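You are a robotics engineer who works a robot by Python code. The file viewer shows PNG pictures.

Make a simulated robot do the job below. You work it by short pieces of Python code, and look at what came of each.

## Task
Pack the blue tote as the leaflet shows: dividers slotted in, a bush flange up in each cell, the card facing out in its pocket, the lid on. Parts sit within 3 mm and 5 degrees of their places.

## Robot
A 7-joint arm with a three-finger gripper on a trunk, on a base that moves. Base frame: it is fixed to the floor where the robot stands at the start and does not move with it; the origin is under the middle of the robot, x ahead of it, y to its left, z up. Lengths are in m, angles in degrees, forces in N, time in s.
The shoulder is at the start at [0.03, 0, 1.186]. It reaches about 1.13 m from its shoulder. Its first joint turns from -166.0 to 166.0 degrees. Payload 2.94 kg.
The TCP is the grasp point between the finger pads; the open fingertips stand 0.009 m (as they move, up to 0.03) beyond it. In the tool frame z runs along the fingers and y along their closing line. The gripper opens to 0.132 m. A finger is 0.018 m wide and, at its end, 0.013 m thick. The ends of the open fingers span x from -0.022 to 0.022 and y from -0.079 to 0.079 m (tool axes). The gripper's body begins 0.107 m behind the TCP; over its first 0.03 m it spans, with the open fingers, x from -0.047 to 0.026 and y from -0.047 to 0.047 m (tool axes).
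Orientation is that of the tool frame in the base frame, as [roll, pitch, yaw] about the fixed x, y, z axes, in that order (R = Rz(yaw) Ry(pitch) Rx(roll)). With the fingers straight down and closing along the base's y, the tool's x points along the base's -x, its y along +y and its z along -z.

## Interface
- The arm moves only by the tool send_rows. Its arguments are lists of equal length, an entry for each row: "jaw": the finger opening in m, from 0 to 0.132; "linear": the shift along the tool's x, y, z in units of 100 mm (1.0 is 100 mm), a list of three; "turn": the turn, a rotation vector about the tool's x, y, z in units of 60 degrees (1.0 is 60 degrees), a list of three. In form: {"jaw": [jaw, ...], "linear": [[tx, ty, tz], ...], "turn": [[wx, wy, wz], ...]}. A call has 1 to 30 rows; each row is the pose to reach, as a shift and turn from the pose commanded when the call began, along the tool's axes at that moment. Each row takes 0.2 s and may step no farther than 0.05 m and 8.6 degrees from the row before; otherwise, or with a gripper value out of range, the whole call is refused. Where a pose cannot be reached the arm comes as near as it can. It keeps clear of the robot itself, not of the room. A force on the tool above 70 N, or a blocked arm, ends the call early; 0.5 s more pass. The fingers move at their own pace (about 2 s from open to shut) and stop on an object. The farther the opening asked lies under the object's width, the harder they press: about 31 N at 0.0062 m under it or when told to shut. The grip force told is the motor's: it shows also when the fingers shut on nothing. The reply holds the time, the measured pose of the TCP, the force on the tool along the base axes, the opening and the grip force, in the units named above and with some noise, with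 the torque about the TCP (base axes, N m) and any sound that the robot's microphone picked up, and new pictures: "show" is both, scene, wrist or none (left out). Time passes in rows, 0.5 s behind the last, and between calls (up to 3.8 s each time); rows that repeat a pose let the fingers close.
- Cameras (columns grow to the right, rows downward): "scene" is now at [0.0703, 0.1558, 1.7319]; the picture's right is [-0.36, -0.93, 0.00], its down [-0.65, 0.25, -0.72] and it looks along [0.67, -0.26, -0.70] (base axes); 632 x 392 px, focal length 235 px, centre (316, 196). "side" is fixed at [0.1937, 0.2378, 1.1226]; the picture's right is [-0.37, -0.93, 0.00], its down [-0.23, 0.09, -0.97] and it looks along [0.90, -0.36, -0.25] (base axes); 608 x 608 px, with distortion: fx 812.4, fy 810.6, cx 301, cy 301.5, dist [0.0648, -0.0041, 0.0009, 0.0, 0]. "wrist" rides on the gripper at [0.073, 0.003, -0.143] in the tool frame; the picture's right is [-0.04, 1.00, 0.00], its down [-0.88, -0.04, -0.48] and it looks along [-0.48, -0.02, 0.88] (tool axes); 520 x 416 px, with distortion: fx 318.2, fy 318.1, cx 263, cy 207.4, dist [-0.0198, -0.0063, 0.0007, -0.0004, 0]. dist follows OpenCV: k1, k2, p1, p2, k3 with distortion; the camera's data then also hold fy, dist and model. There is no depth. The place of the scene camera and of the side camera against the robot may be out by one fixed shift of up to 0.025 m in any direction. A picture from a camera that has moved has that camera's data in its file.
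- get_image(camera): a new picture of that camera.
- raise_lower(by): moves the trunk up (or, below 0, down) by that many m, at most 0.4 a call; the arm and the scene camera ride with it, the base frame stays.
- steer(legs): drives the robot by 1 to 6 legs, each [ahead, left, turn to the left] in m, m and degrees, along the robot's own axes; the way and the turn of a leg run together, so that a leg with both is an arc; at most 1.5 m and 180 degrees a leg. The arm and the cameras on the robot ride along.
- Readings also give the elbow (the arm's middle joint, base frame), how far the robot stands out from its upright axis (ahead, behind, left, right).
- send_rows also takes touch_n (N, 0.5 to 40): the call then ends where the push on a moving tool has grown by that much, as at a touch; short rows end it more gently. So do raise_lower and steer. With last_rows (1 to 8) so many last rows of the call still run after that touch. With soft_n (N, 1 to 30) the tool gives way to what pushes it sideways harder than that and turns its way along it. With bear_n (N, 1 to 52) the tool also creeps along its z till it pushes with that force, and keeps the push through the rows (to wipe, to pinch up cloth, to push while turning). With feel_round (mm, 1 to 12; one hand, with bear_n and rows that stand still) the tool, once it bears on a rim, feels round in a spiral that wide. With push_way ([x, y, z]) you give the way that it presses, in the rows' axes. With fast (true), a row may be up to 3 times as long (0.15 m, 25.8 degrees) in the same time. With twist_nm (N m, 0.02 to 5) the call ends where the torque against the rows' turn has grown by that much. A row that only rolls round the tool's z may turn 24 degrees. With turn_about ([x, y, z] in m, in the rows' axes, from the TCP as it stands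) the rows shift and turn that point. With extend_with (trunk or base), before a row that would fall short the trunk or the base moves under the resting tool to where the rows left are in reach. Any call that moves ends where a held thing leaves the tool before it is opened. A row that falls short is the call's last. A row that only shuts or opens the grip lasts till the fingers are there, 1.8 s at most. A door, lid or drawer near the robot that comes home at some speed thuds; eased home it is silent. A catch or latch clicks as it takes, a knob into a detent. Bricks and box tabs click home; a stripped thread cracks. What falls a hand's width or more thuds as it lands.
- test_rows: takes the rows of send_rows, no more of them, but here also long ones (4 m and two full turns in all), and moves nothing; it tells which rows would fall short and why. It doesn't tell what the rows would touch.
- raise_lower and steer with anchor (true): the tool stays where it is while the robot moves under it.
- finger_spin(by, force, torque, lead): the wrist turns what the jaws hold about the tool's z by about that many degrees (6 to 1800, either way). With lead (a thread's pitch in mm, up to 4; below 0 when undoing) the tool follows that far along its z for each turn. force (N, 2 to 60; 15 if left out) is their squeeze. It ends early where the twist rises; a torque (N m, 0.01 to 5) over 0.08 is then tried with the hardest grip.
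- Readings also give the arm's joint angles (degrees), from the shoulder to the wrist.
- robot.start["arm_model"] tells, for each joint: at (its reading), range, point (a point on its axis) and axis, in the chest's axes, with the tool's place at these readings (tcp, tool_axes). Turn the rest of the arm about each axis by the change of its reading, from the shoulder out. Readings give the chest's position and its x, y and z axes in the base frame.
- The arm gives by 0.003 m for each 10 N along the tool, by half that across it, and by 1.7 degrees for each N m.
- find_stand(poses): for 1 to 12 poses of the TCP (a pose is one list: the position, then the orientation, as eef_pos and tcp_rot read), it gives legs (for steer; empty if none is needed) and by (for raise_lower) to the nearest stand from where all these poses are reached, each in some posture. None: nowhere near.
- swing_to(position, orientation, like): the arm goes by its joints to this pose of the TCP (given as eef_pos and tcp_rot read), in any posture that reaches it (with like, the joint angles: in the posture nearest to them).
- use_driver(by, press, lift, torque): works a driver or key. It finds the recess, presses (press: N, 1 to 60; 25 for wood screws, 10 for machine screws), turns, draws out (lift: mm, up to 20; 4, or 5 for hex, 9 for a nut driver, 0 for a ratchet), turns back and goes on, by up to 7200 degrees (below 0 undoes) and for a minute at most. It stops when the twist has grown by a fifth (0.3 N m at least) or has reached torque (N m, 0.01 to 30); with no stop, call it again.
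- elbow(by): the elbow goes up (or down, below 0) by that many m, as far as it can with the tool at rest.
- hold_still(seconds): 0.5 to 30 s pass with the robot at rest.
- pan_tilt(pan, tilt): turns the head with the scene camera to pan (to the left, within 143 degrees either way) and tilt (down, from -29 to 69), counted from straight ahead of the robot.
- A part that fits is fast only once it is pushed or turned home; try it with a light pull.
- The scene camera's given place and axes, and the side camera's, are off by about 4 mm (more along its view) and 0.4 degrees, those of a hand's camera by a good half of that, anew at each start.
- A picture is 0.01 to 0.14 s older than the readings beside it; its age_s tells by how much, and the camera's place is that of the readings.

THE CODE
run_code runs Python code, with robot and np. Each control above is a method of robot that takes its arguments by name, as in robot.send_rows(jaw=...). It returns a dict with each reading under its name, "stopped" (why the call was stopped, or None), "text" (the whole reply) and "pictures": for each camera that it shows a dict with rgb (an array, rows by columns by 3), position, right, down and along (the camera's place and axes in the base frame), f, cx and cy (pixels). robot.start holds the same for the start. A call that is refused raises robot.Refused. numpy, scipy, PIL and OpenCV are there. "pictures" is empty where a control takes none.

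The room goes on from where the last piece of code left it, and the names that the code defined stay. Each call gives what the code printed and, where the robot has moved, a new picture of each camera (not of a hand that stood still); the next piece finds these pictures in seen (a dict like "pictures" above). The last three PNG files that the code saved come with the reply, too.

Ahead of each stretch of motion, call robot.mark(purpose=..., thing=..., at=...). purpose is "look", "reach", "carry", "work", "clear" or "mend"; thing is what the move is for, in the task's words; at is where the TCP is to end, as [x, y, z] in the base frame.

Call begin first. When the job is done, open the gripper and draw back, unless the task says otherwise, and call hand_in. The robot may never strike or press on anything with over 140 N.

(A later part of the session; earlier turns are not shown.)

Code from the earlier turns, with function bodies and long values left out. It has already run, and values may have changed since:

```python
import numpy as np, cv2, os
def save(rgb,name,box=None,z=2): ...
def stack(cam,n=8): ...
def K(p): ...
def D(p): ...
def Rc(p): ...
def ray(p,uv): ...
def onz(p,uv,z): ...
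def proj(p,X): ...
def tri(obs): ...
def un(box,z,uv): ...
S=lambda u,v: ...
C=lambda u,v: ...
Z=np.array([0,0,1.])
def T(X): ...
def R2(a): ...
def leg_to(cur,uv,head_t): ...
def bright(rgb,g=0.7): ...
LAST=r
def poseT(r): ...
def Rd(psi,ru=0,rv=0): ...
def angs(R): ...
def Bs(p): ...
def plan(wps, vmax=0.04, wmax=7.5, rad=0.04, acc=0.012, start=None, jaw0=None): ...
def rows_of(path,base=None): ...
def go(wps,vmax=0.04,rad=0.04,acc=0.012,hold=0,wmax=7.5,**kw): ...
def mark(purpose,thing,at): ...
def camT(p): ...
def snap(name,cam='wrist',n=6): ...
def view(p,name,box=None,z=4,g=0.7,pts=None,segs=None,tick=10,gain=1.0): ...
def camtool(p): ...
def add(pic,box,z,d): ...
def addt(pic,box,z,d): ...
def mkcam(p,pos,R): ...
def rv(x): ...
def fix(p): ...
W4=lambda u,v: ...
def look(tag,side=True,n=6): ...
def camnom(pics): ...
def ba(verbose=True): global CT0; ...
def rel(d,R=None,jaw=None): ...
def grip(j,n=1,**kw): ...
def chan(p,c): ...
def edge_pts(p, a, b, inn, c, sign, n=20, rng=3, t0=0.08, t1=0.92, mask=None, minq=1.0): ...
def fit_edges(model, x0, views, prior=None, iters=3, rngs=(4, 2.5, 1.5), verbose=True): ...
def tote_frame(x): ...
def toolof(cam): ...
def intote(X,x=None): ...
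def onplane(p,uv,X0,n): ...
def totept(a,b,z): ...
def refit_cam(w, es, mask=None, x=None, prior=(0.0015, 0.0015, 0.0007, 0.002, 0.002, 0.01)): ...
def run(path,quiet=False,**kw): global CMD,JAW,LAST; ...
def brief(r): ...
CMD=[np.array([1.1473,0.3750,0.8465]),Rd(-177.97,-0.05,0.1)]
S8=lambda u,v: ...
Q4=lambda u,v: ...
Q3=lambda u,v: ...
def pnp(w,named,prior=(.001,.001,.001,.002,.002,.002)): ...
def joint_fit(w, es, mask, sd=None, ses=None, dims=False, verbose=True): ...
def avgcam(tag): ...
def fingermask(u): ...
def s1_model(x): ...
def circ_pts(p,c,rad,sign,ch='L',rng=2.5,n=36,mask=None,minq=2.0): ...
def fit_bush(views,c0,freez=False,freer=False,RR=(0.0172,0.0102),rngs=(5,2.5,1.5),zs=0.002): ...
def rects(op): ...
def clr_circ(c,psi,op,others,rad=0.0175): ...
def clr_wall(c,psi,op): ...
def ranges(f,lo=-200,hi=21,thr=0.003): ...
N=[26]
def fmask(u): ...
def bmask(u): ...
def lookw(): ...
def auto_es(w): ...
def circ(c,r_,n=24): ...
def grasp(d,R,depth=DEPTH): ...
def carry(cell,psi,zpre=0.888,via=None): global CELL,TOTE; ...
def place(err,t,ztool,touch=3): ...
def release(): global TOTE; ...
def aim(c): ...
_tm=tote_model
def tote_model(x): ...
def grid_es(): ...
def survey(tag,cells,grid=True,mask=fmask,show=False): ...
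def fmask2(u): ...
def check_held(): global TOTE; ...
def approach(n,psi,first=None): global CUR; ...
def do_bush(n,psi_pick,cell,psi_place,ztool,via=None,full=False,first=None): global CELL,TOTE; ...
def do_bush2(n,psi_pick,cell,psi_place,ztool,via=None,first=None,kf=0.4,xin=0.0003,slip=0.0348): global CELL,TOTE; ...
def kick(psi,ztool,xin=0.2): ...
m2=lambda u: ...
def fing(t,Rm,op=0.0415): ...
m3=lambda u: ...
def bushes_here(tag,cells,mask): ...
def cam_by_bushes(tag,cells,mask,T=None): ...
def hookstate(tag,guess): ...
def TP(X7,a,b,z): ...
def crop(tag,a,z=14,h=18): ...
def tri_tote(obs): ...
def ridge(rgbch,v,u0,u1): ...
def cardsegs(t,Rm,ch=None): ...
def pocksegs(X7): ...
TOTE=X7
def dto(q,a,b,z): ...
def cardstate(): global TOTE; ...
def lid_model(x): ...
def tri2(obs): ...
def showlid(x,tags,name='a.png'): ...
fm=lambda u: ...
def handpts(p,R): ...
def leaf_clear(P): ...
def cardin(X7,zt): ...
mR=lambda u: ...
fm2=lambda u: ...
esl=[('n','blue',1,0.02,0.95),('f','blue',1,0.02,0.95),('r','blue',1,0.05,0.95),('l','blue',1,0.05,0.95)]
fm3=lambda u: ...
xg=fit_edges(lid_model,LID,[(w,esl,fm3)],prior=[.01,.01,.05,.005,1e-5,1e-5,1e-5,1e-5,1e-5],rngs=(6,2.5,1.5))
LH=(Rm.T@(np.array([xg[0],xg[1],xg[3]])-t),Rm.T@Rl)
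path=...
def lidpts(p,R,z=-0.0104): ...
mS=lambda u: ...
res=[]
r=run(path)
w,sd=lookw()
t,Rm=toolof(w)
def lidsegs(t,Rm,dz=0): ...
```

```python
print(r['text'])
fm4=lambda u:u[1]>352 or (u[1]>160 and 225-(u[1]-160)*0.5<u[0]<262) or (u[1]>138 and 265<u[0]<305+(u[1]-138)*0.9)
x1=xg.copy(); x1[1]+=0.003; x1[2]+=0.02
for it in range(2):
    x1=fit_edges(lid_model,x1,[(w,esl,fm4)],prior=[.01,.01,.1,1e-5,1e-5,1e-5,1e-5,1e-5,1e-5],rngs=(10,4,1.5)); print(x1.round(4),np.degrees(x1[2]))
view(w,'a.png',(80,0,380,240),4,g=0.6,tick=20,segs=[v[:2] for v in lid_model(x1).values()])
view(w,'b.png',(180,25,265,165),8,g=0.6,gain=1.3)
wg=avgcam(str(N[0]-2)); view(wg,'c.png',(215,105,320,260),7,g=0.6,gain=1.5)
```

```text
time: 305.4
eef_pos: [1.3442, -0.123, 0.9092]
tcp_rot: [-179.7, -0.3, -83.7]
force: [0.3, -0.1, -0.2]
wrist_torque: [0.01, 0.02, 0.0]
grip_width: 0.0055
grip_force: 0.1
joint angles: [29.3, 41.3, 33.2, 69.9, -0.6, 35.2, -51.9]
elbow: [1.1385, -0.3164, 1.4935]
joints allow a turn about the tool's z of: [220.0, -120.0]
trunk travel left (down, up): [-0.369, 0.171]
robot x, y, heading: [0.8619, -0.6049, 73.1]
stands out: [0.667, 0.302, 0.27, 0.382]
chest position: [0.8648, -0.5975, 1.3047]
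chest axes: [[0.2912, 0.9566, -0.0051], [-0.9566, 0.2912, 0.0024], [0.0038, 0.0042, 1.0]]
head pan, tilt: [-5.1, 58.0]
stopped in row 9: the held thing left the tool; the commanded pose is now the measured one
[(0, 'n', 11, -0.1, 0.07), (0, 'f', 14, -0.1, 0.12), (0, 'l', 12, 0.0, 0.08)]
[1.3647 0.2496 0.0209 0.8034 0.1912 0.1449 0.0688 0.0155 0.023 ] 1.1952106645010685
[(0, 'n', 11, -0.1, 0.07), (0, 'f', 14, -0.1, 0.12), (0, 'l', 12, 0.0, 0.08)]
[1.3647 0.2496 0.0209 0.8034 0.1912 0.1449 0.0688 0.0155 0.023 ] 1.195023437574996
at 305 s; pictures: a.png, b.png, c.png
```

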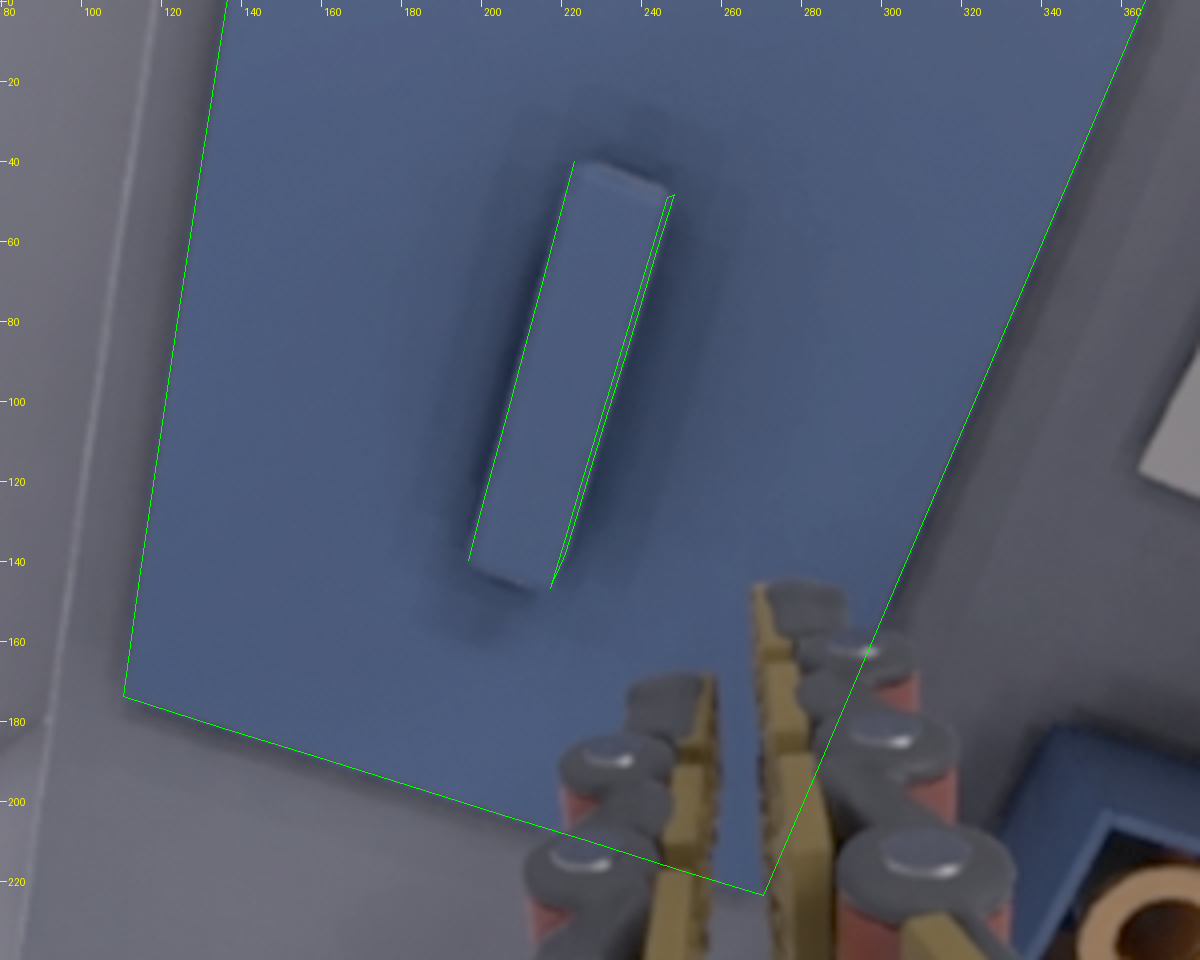

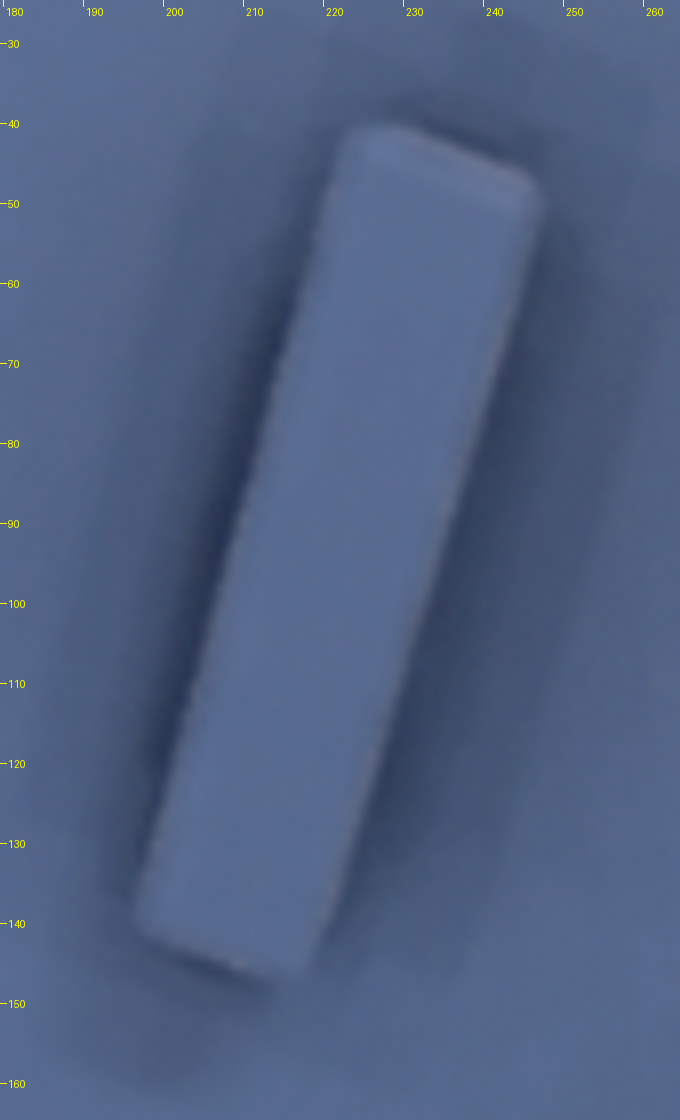

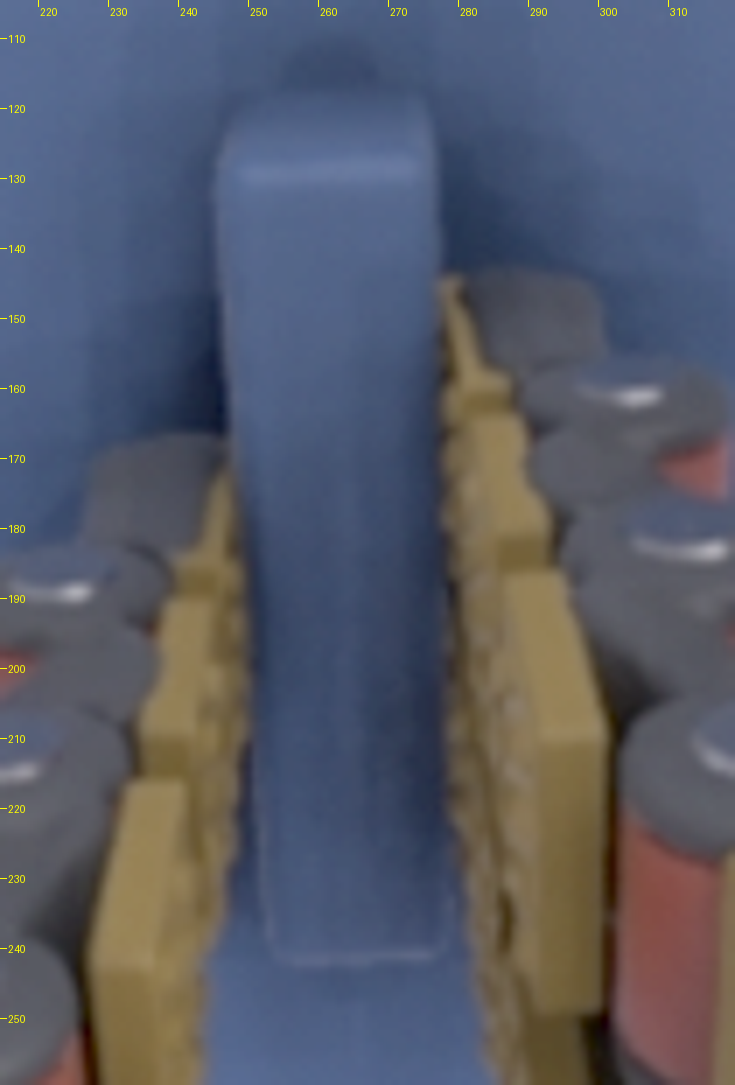

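```python
LID=x1.copy()
RL=Rd(-90+np.degrees(LID[2])); preL=np.array([LID[0],LID[1],0.870])
mark('mend','lid',[LID[0],LID[1],0.8415])
p0,R0_=poseT(LAST); CMD=[CMD[0],Rd(angs(R0_)[0])]; print(CMD[0],p0)
path=plan([(np.array([LID[0]-0.003,LID[1]+0.002,0.884]),RL,0.034),(preL,)],rad=0.02,acc=0.007)
print([round(leaf_clear(handpts(p,R))*1e3) for p,R,j in path])
```

```text
[1.3216 0.275  0.9087] [1.3214 0.2754 0.9092]
[54, 53, 54, 56, 59, 63, 66, 68]
at 305 s; pictures: none, as the robot has not moved
```

```python
CMD=[(p0+t)/2,R0_]
path=plan([(np.array([LID[0]-0.003,LID[1]+0.002,0.884]),RL,0.034),(preL,)],rad=0.02,acc=0.007)
r=run(path)
w,sd=lookw(); t,Rm=toolof(w); print(t,angs(Rm))
xg=fit_edges(lid_model,LID,[(w,esl,fm2)],prior=[.01,.01,.05,.005,1e-5,1e-5,1e-5,1e-5,1e-5],rngs=(6,2.5,1.5)); print(xg.round(4),np.degrees(xg[2]))
view(w,'a.png',None,2.5,g=0.6,tick=20,segs=[v[:2] for v in lid_model(xg).values()])
view(sd,'b.png',(180,230,310,325),9,g=0.7,tick=10)
```

```text
t 307.4 stop  P [1.3644 0.249  0.8687] ang [-88.8   0.   -0.2] F [ 0.1 -0.2 -0.3] M [-0.06  0.02  0.  ] w 0.0343 gf 0.0 q [33.9, 45.2, 33.8, 67.7, -0.2, 32.7, -34.9]
   meas-cmd mm [-0.3 -0.6 -1.3] deg [ 0.  -0.2  0. ]
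[1.3644 0.2491 0.8691] [-88.822    0.1129  -0.2354]
[(0, 'n', 13, -0.02, 0.1), (0, 'f', 15, -0.0, 0.06), (0, 'r', 7, 0.01, 0.08), (0, 'l', 5, 0.08, 0.05)]
[1.3644 0.25   0.0193 0.8032 0.1912 0.1449 0.0688 0.0155 0.023 ] 1.1029857423456377
at 307 s; pictures: scene, wrist, side, a.png, b.png
```

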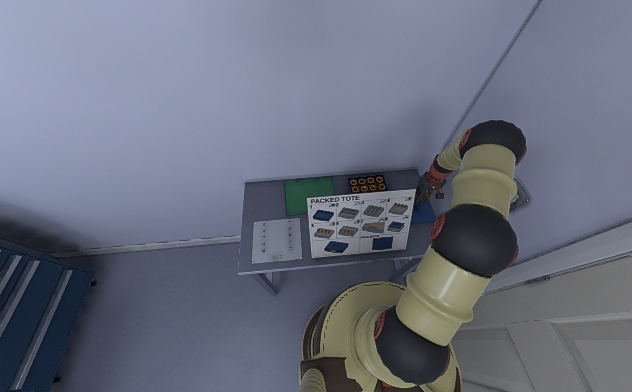

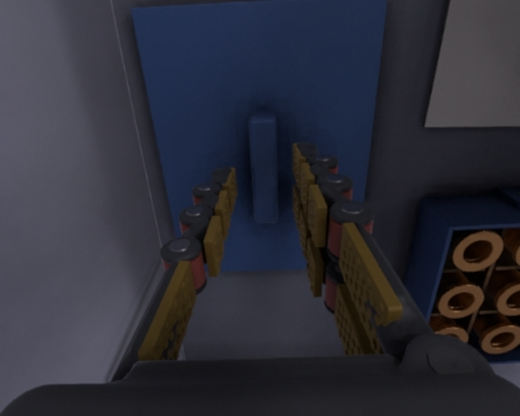

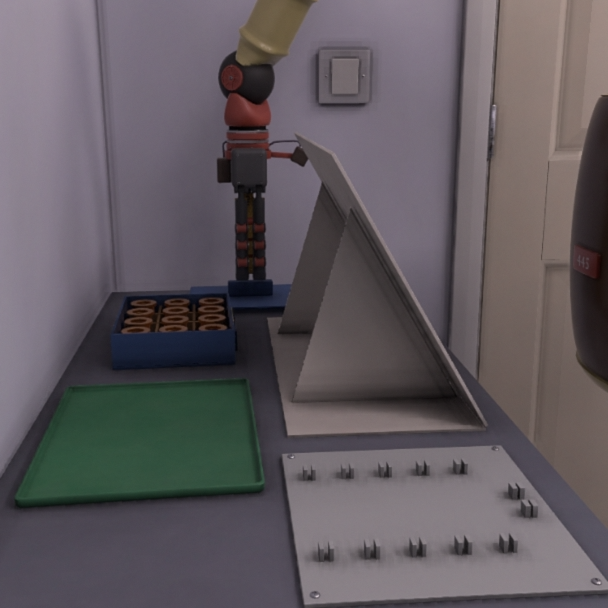

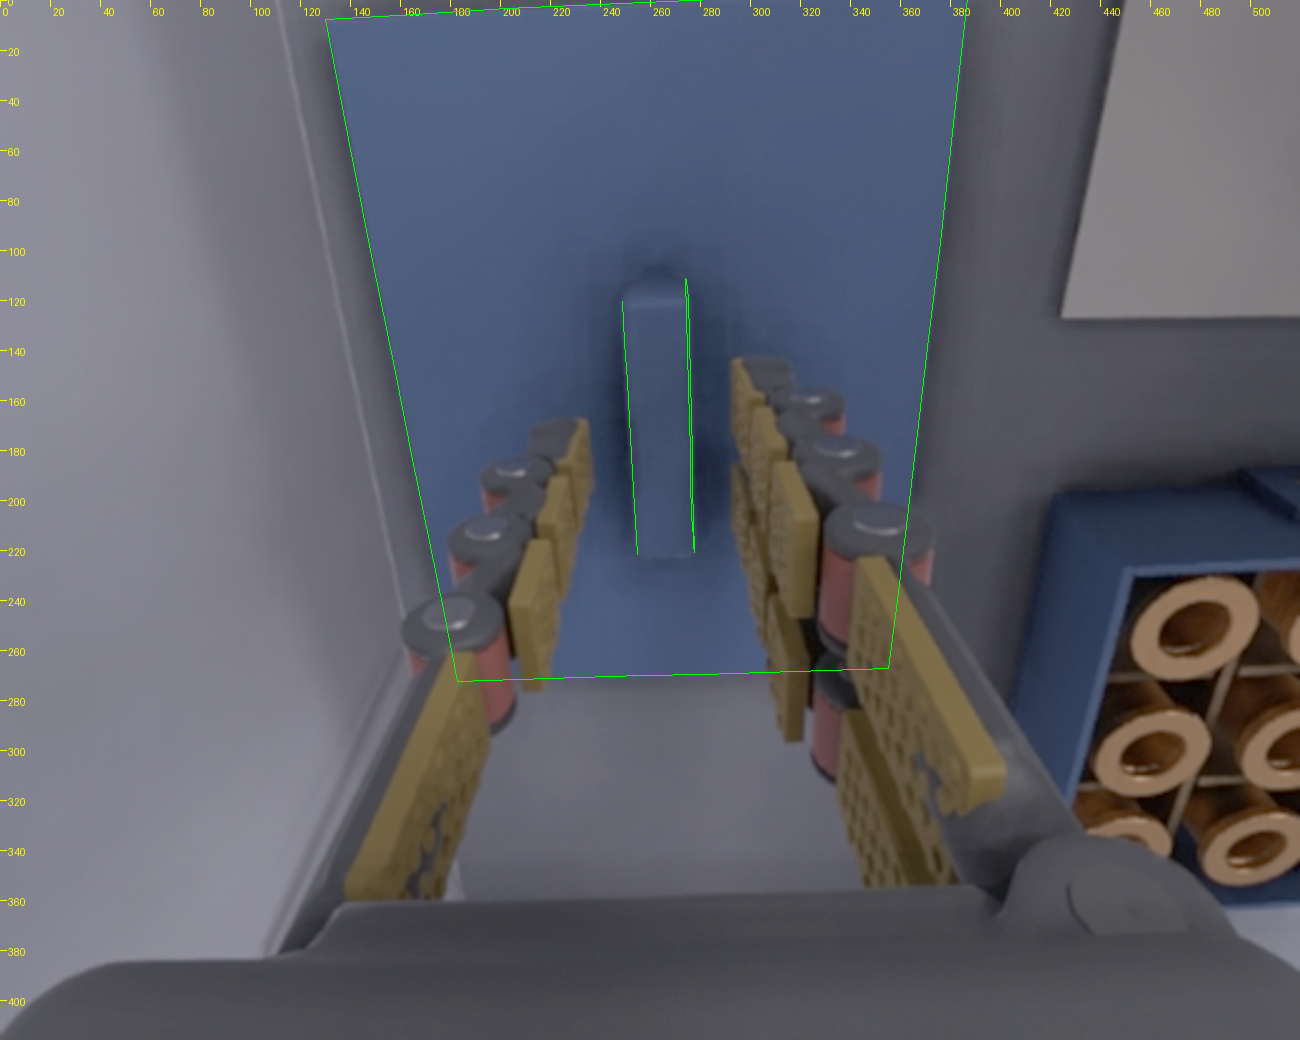

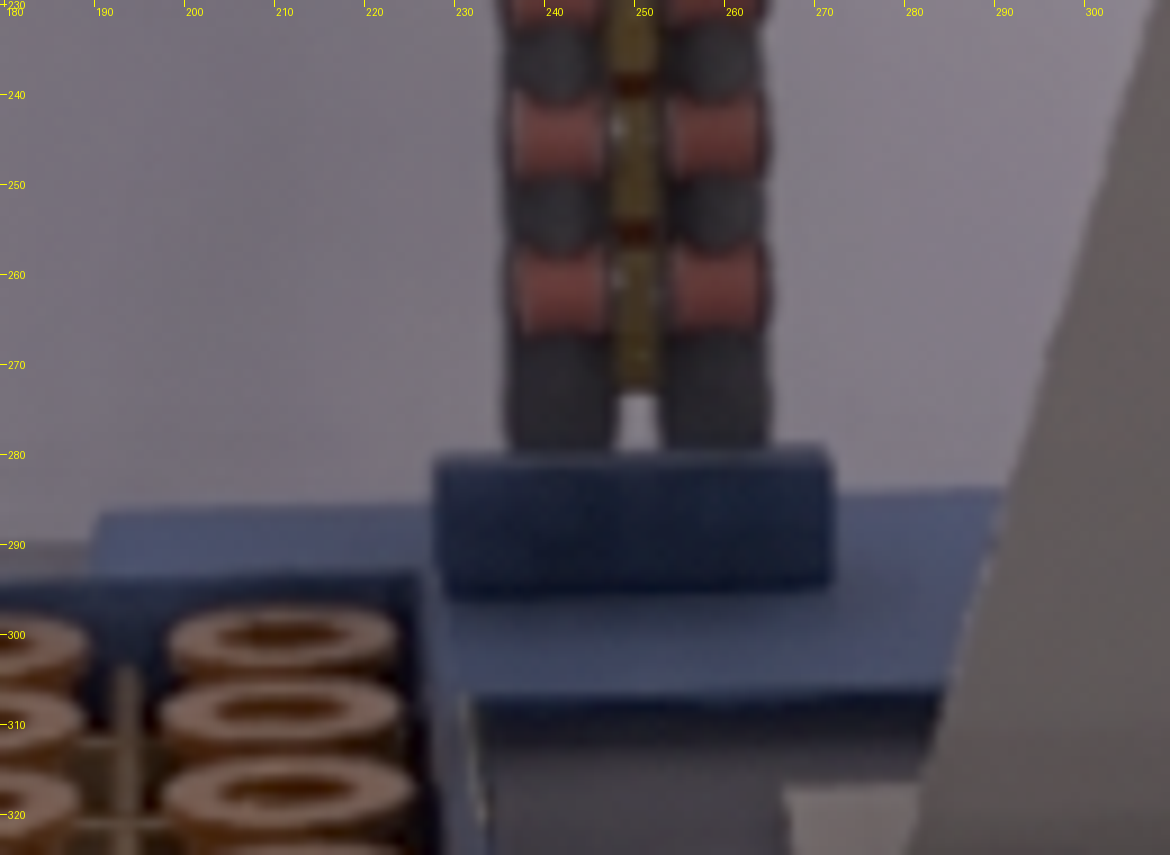

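```python
LID=xg.copy()
d=np.array([LID[0],LID[1],0.8408])-t; print(d*1e3)
r=go([rel([d[0],d[1],-0.008],None,0.030),rel(d,None,0.026)],vmax=0.006,acc=0.004,rad=0.003,touch_n=4)
r=grip(0.0,2)
w0_,sd=lookw(); t0_,Rm0_=toolof(w0_)
r=go([rel([0,0,0.006])],vmax=0.002,acc=0.001,hold=2,touch_n=8)
w,sd=lookw(); t,Rm=toolof(w); print(t0_,t,angs(Rm))
for ww,tt,RR in((w0_,t0_,Rm0_),(w,t,Rm)):
    x_=LID.copy(); x_[3]+=tt[2]-t0_[2]
    xg=fit_edges(lid_model,x_,[(ww,esl,fm3)],prior=[.01,.01,.05,.005,1e-5,1e-5,1e-5,1e-5,1e-5],rngs=(6,2.5,1.5)); print(xg.round(4),np.degrees(xg[2]),'in hand',(RR.T@(xg[[0,1,3]]-tt)*1e3).round(1))
view(w,'a.png',None,2.5,g=0.6,tick=20,segs=[v[:2] for v in lid_model(xg).values()])
view(sd,'b.png',(180,230,310,325),9,g=0.7,tick=10)
```

```text
[  0.022    0.8942 -28.3411]
t 309.6 stop  P [1.3629 0.2508 0.8418] ang [-88.9   0.1   0.1] F [ 0.2 -0.6  0.8] M [-0.02 -0.04 -0.01] w 0.0257 gf 0.0 q [33.9, 48.5, 33.8, 65.5, 0.4, 31.8, -35.3]
   meas-cmd mm [-1.8  0.3  0.1] deg [ 0.1   0.1  -0.09]
t 310.7 stop  P [1.3627 0.251  0.8418] ang [-88.9    0.01  -0.3 ] F [-0.7 -0.1 -0.4] M [0.12 0.13 0.05] w 0.0161 gf 30.9 q [33.7, 48.4, 33.8, 65.6, -0.4, 31.6, -34.4]
    ['mean force: [0.25, -0.06, 0.15]']
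   meas-cmd mm [-2.1  0.5  0.1] deg [ 0.01 -0.3  -0.1 ]
t 312.3 stop  P [1.3627 0.2506 0.8474] ang [-88.9    0.01  -0.3 ] F [-0.1  0.5 -1. ] M [ 0.04  0.01 -0.04] w 0.0161 gf 30.9 q [33.7, 47.8, 33.8, 66.0, -0.4, 31.8, -34.4]
    ['mean force: [-0.16, -0.23, -0.65]']
   meas-cmd mm [-2.   0.1 -0.3] deg [ 0.01 -0.3  -0.1 ]
[1.3632 0.2519 0.8419] [1.3634 0.2505 0.8478] [-88.922   -0.0328  -0.3038]
[(0, 'n', 13, 0.05, 0.09), (0, 'f', 16, -0.0, 0.06), (0, 'l', 1, 0.0, 0.0)]
[1.3634 0.2511 0.0195 0.8034 0.1912 0.1449 0.0688 0.0155 0.023 ] 1.1189592380018718 in hand [ 0.8  0.  38.5]
[(0, 'n', 13, 0.02, 0.08), (0, 'f', 16, -0.0, 0.07), (0, 'l', 1, -0.0, 0.0)]
[1.3636 0.2496 0.0193 0.8093 0.1912 0.1449 0.0688 0.0155 0.023 ] 1.1056975667317626 in hand [ 0.8  0.  38.5]
at 312 s; pictures: scene, wrist, side, a.png, b.png
```

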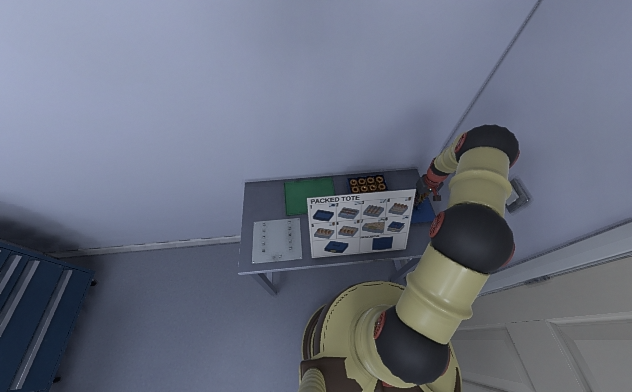

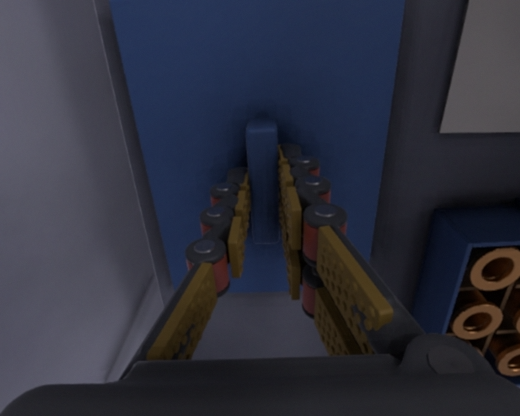

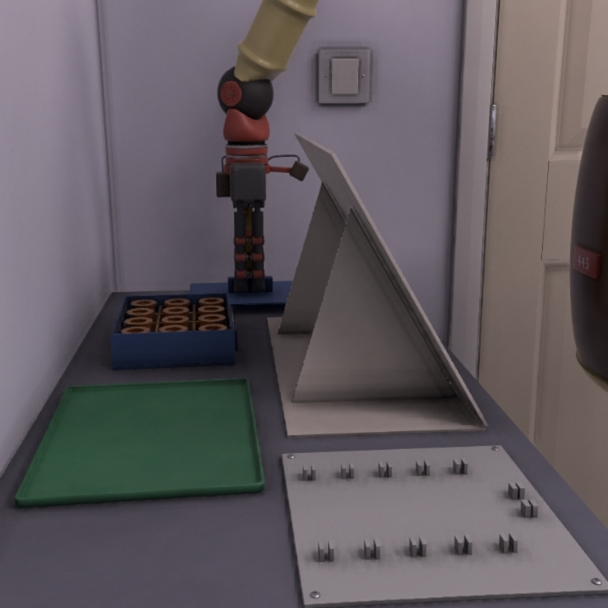

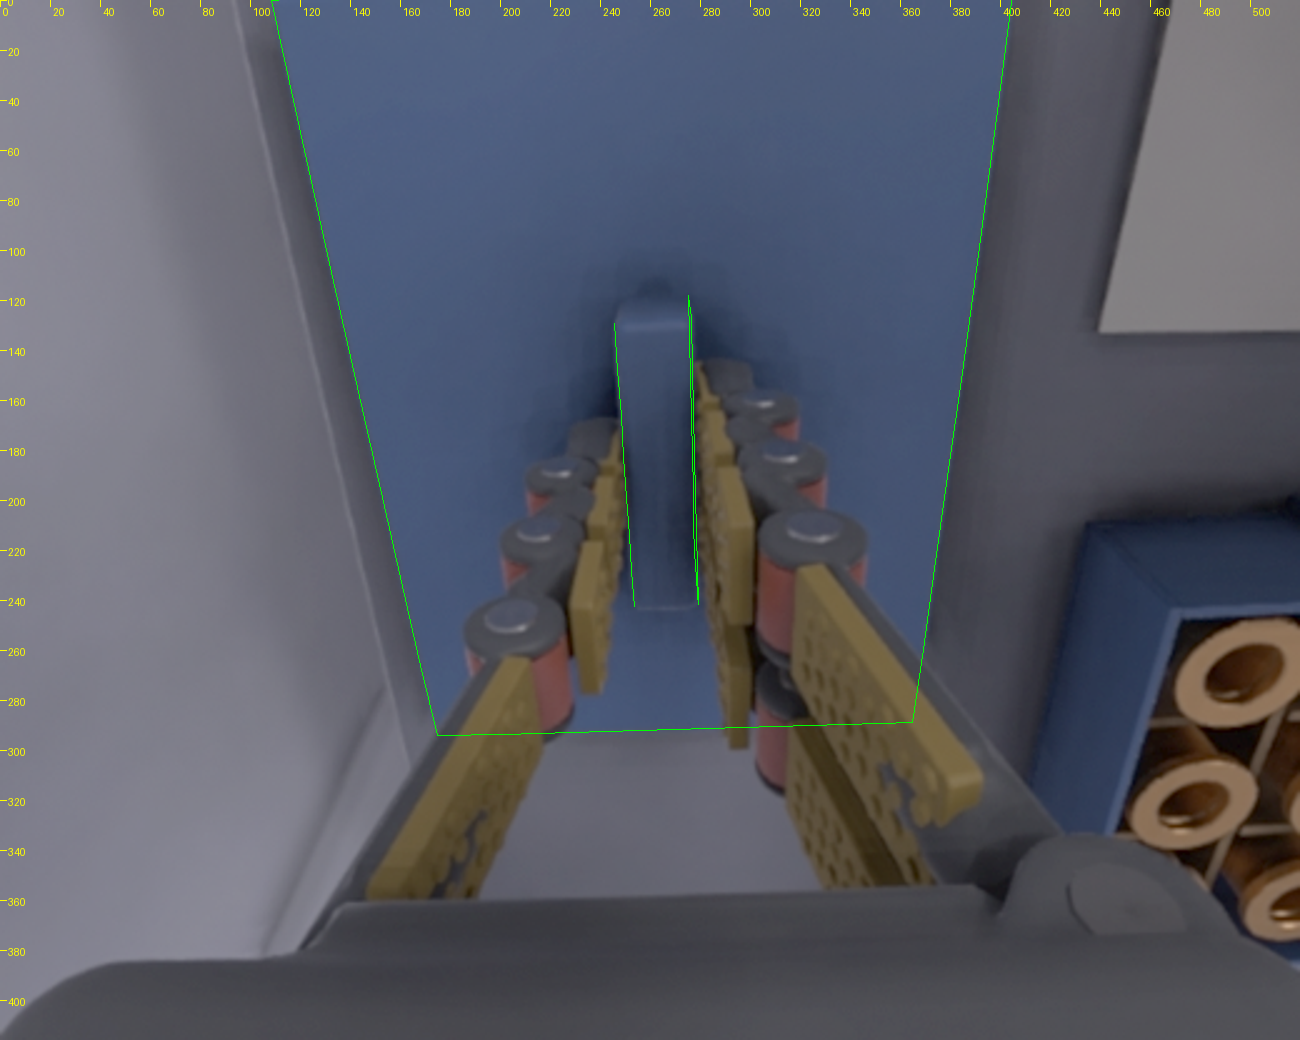

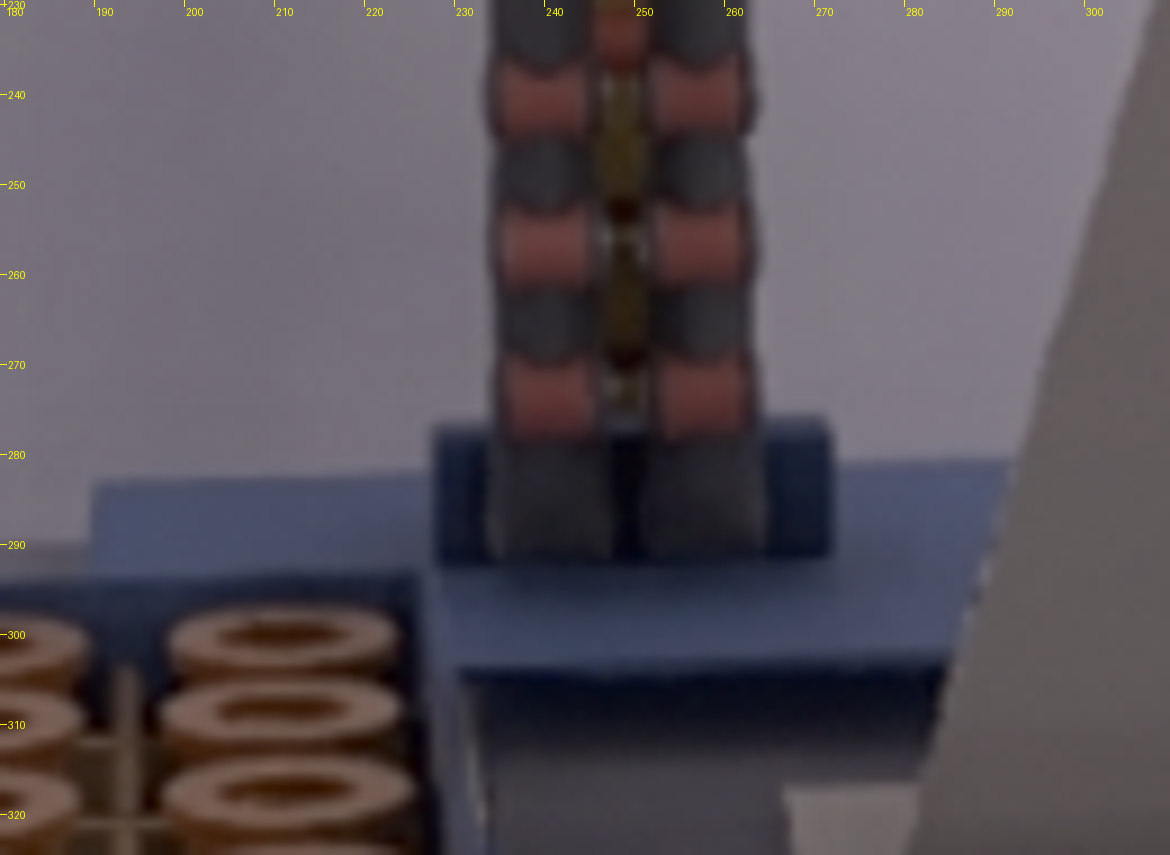

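```python
Rl=rv([0,0,xg[2]]); LH=(Rm.T@(xg[[0,1,3]]-t),Rm.T@Rl)
mark('carry','lid',[TOTE[0],TOTE[1],0.8795])
r=go([rel([0,0,0.040]),rel([-0.010,0.006,0.056])],vmax=0.009,acc=0.003,rad=0.012)
def lidfit(w,mask=fm3):
    t,Rm=toolof(w); c=t+Rm@LH[0]; A=Rm@LH[1]; x_=LID.copy(); x_[[0,1,3]]=c; x_[2]=np.arctan2(A[1,0],A[0,0])
    x=fit_edges(lid_model,x_,[(w,esl,mask)],prior=[.01,.01,.05,.005,1e-5,1e-5,1e-5,1e-5,1e-5],rngs=(4,2.5,1.5)); print(x.round(4),np.degrees(x[2]).round(2),'in hand',(Rm.T@(x[[0,1,3]]-t)*1e3).round(1)); return x
w,sd=lookw(); t,Rm=toolof(w); xg=lidfit(w)
view(sd,'b.png',(180,215,310,325),9,g=0.6,tick=10)
```

```text
t 314.4 stop  P [1.3528 0.2557 0.9032] ang [-88.9    0.01  -0.3 ] F [ 0.8  0.1 -0.8] M [-0.03  0.    0.  ] w 0.0161 gf 31.2 q [32.7, 41.7, 33.3, 69.7, -0.4, 34.7, -33.4]
   meas-cmd mm [-2.  -0.8 -0.5] deg [ 0.01 -0.3  -0.1 ]
[(0, 'n', 13, 0.01, 0.13), (0, 'f', 16, -0.0, 0.08), (0, 'l', 1, -0.0, 0.0)]
[1.3537 0.2548 0.0199 0.865  0.1912 0.1449 0.0688 0.0155 0.023 ] 1.14 in hand [ 0.9  0.1 38.6]
at 314 s; pictures: scene, wrist, side, b.png
```

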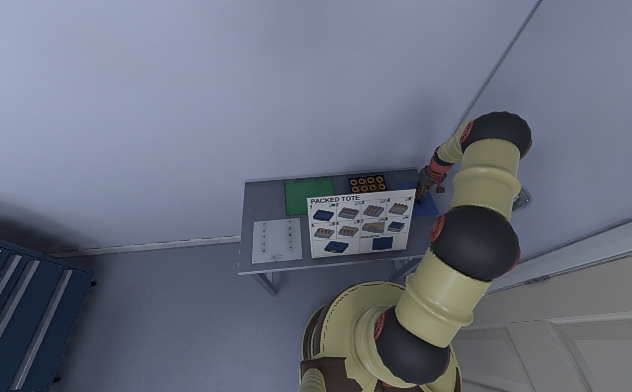

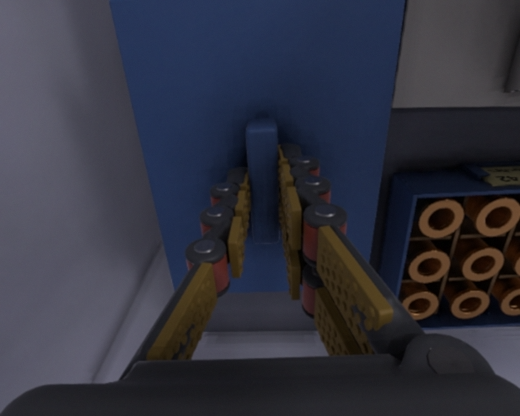

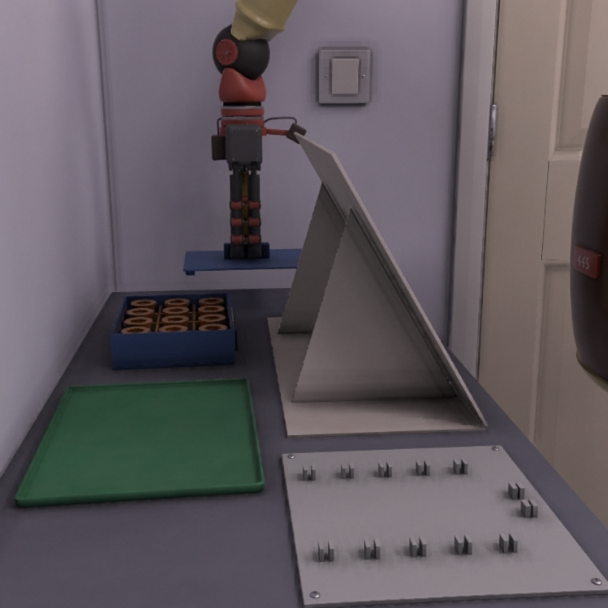

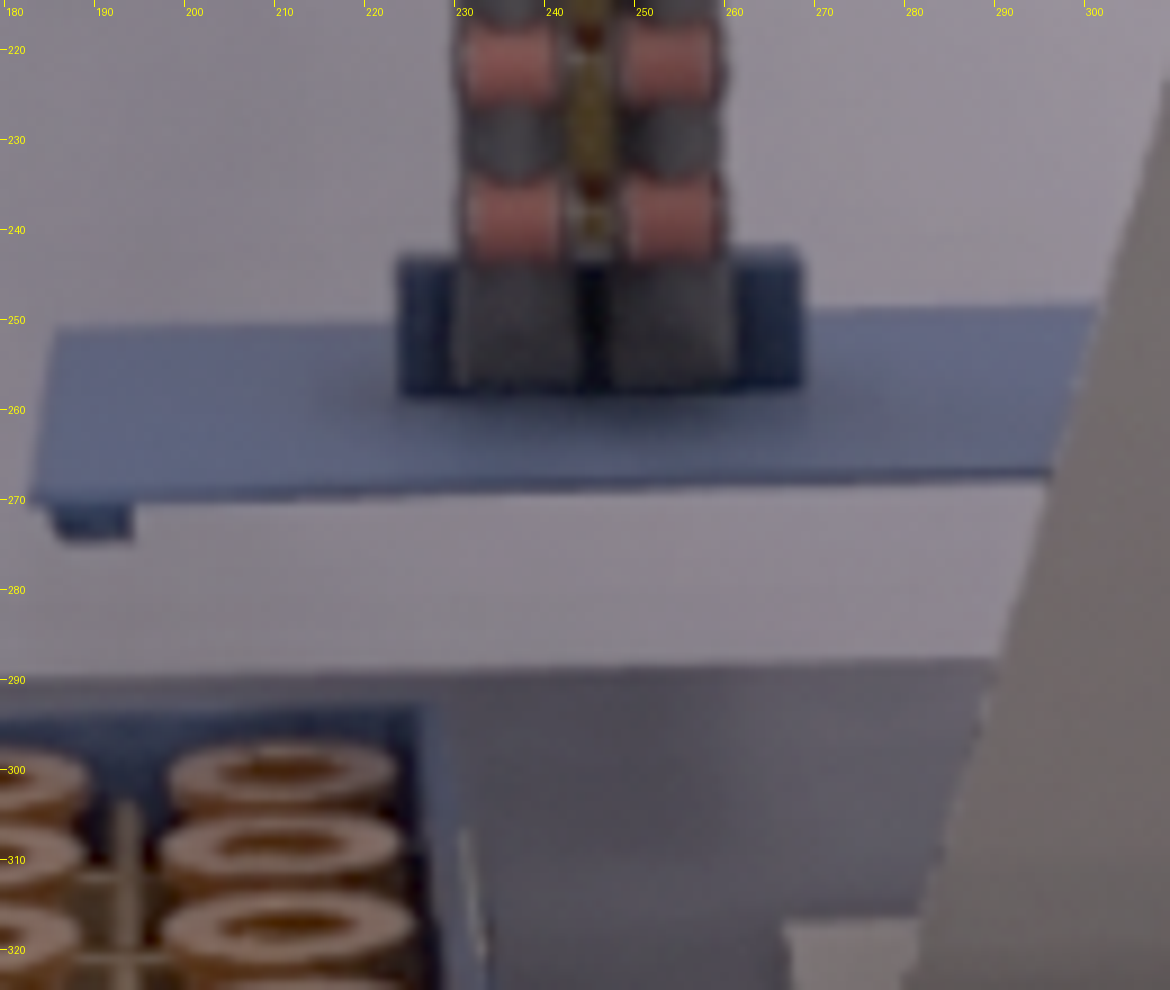

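```python
RP=rv([0,0,np.pi/2+TOTE[2]-xg[2]])@CMD[1]; print(angs(RP))
pause=TP(TOTE,45,0,0); pause[2]=0.899
path=plan([(pause,RP)],acc=0.006,vmax=0.03,wmax=6.5)
o=[]
for p,R,j in path:
    P=lidpts(p,R); o.append((P[:,0].max().round(3),P[:,1].max().round(3),round(leaf_clear(np.r_[P,handpts(p,R)])*1e3)))
print(len(path),np.max(o,0),np.min(o,0))
r=run(path)
w,sd=lookw(); t,Rm=toolof(w); print(t,angs(Rm))
view(w,'a.png',None,2.5,g=0.6,tick=20,segs=lidsegs(t,Rm)+[v[:2] for v in _tm(TOTE).values()])
view(sd,'b.png',(100,250,260,375),8,g=0.6,tick=10)
```

```text
[2.1276 0.     0.    ]
18 [  1.429   0.43  114.   ] [ 1.293  0.356 54.   ]
t 318.4 stop  P [1.1924 0.3529 0.9003] ang [2.2 0.1 0. ] F [-0.6  0.5 -0.5] M [ 0.03 -0.01 -0.02] w 0.0161 gf 30.6 q [16.7, 45.0, 31.5, 66.2, 0.2, 37.0, -109.1]
   meas-cmd mm [-1.4 -0.1  1.3] deg [0.1  0.   0.07]
[1.1917 0.3533 0.8994] [2.3175 0.0952 0.0257]
at 318 s; pictures: scene, wrist, side, a.png, b.png
```

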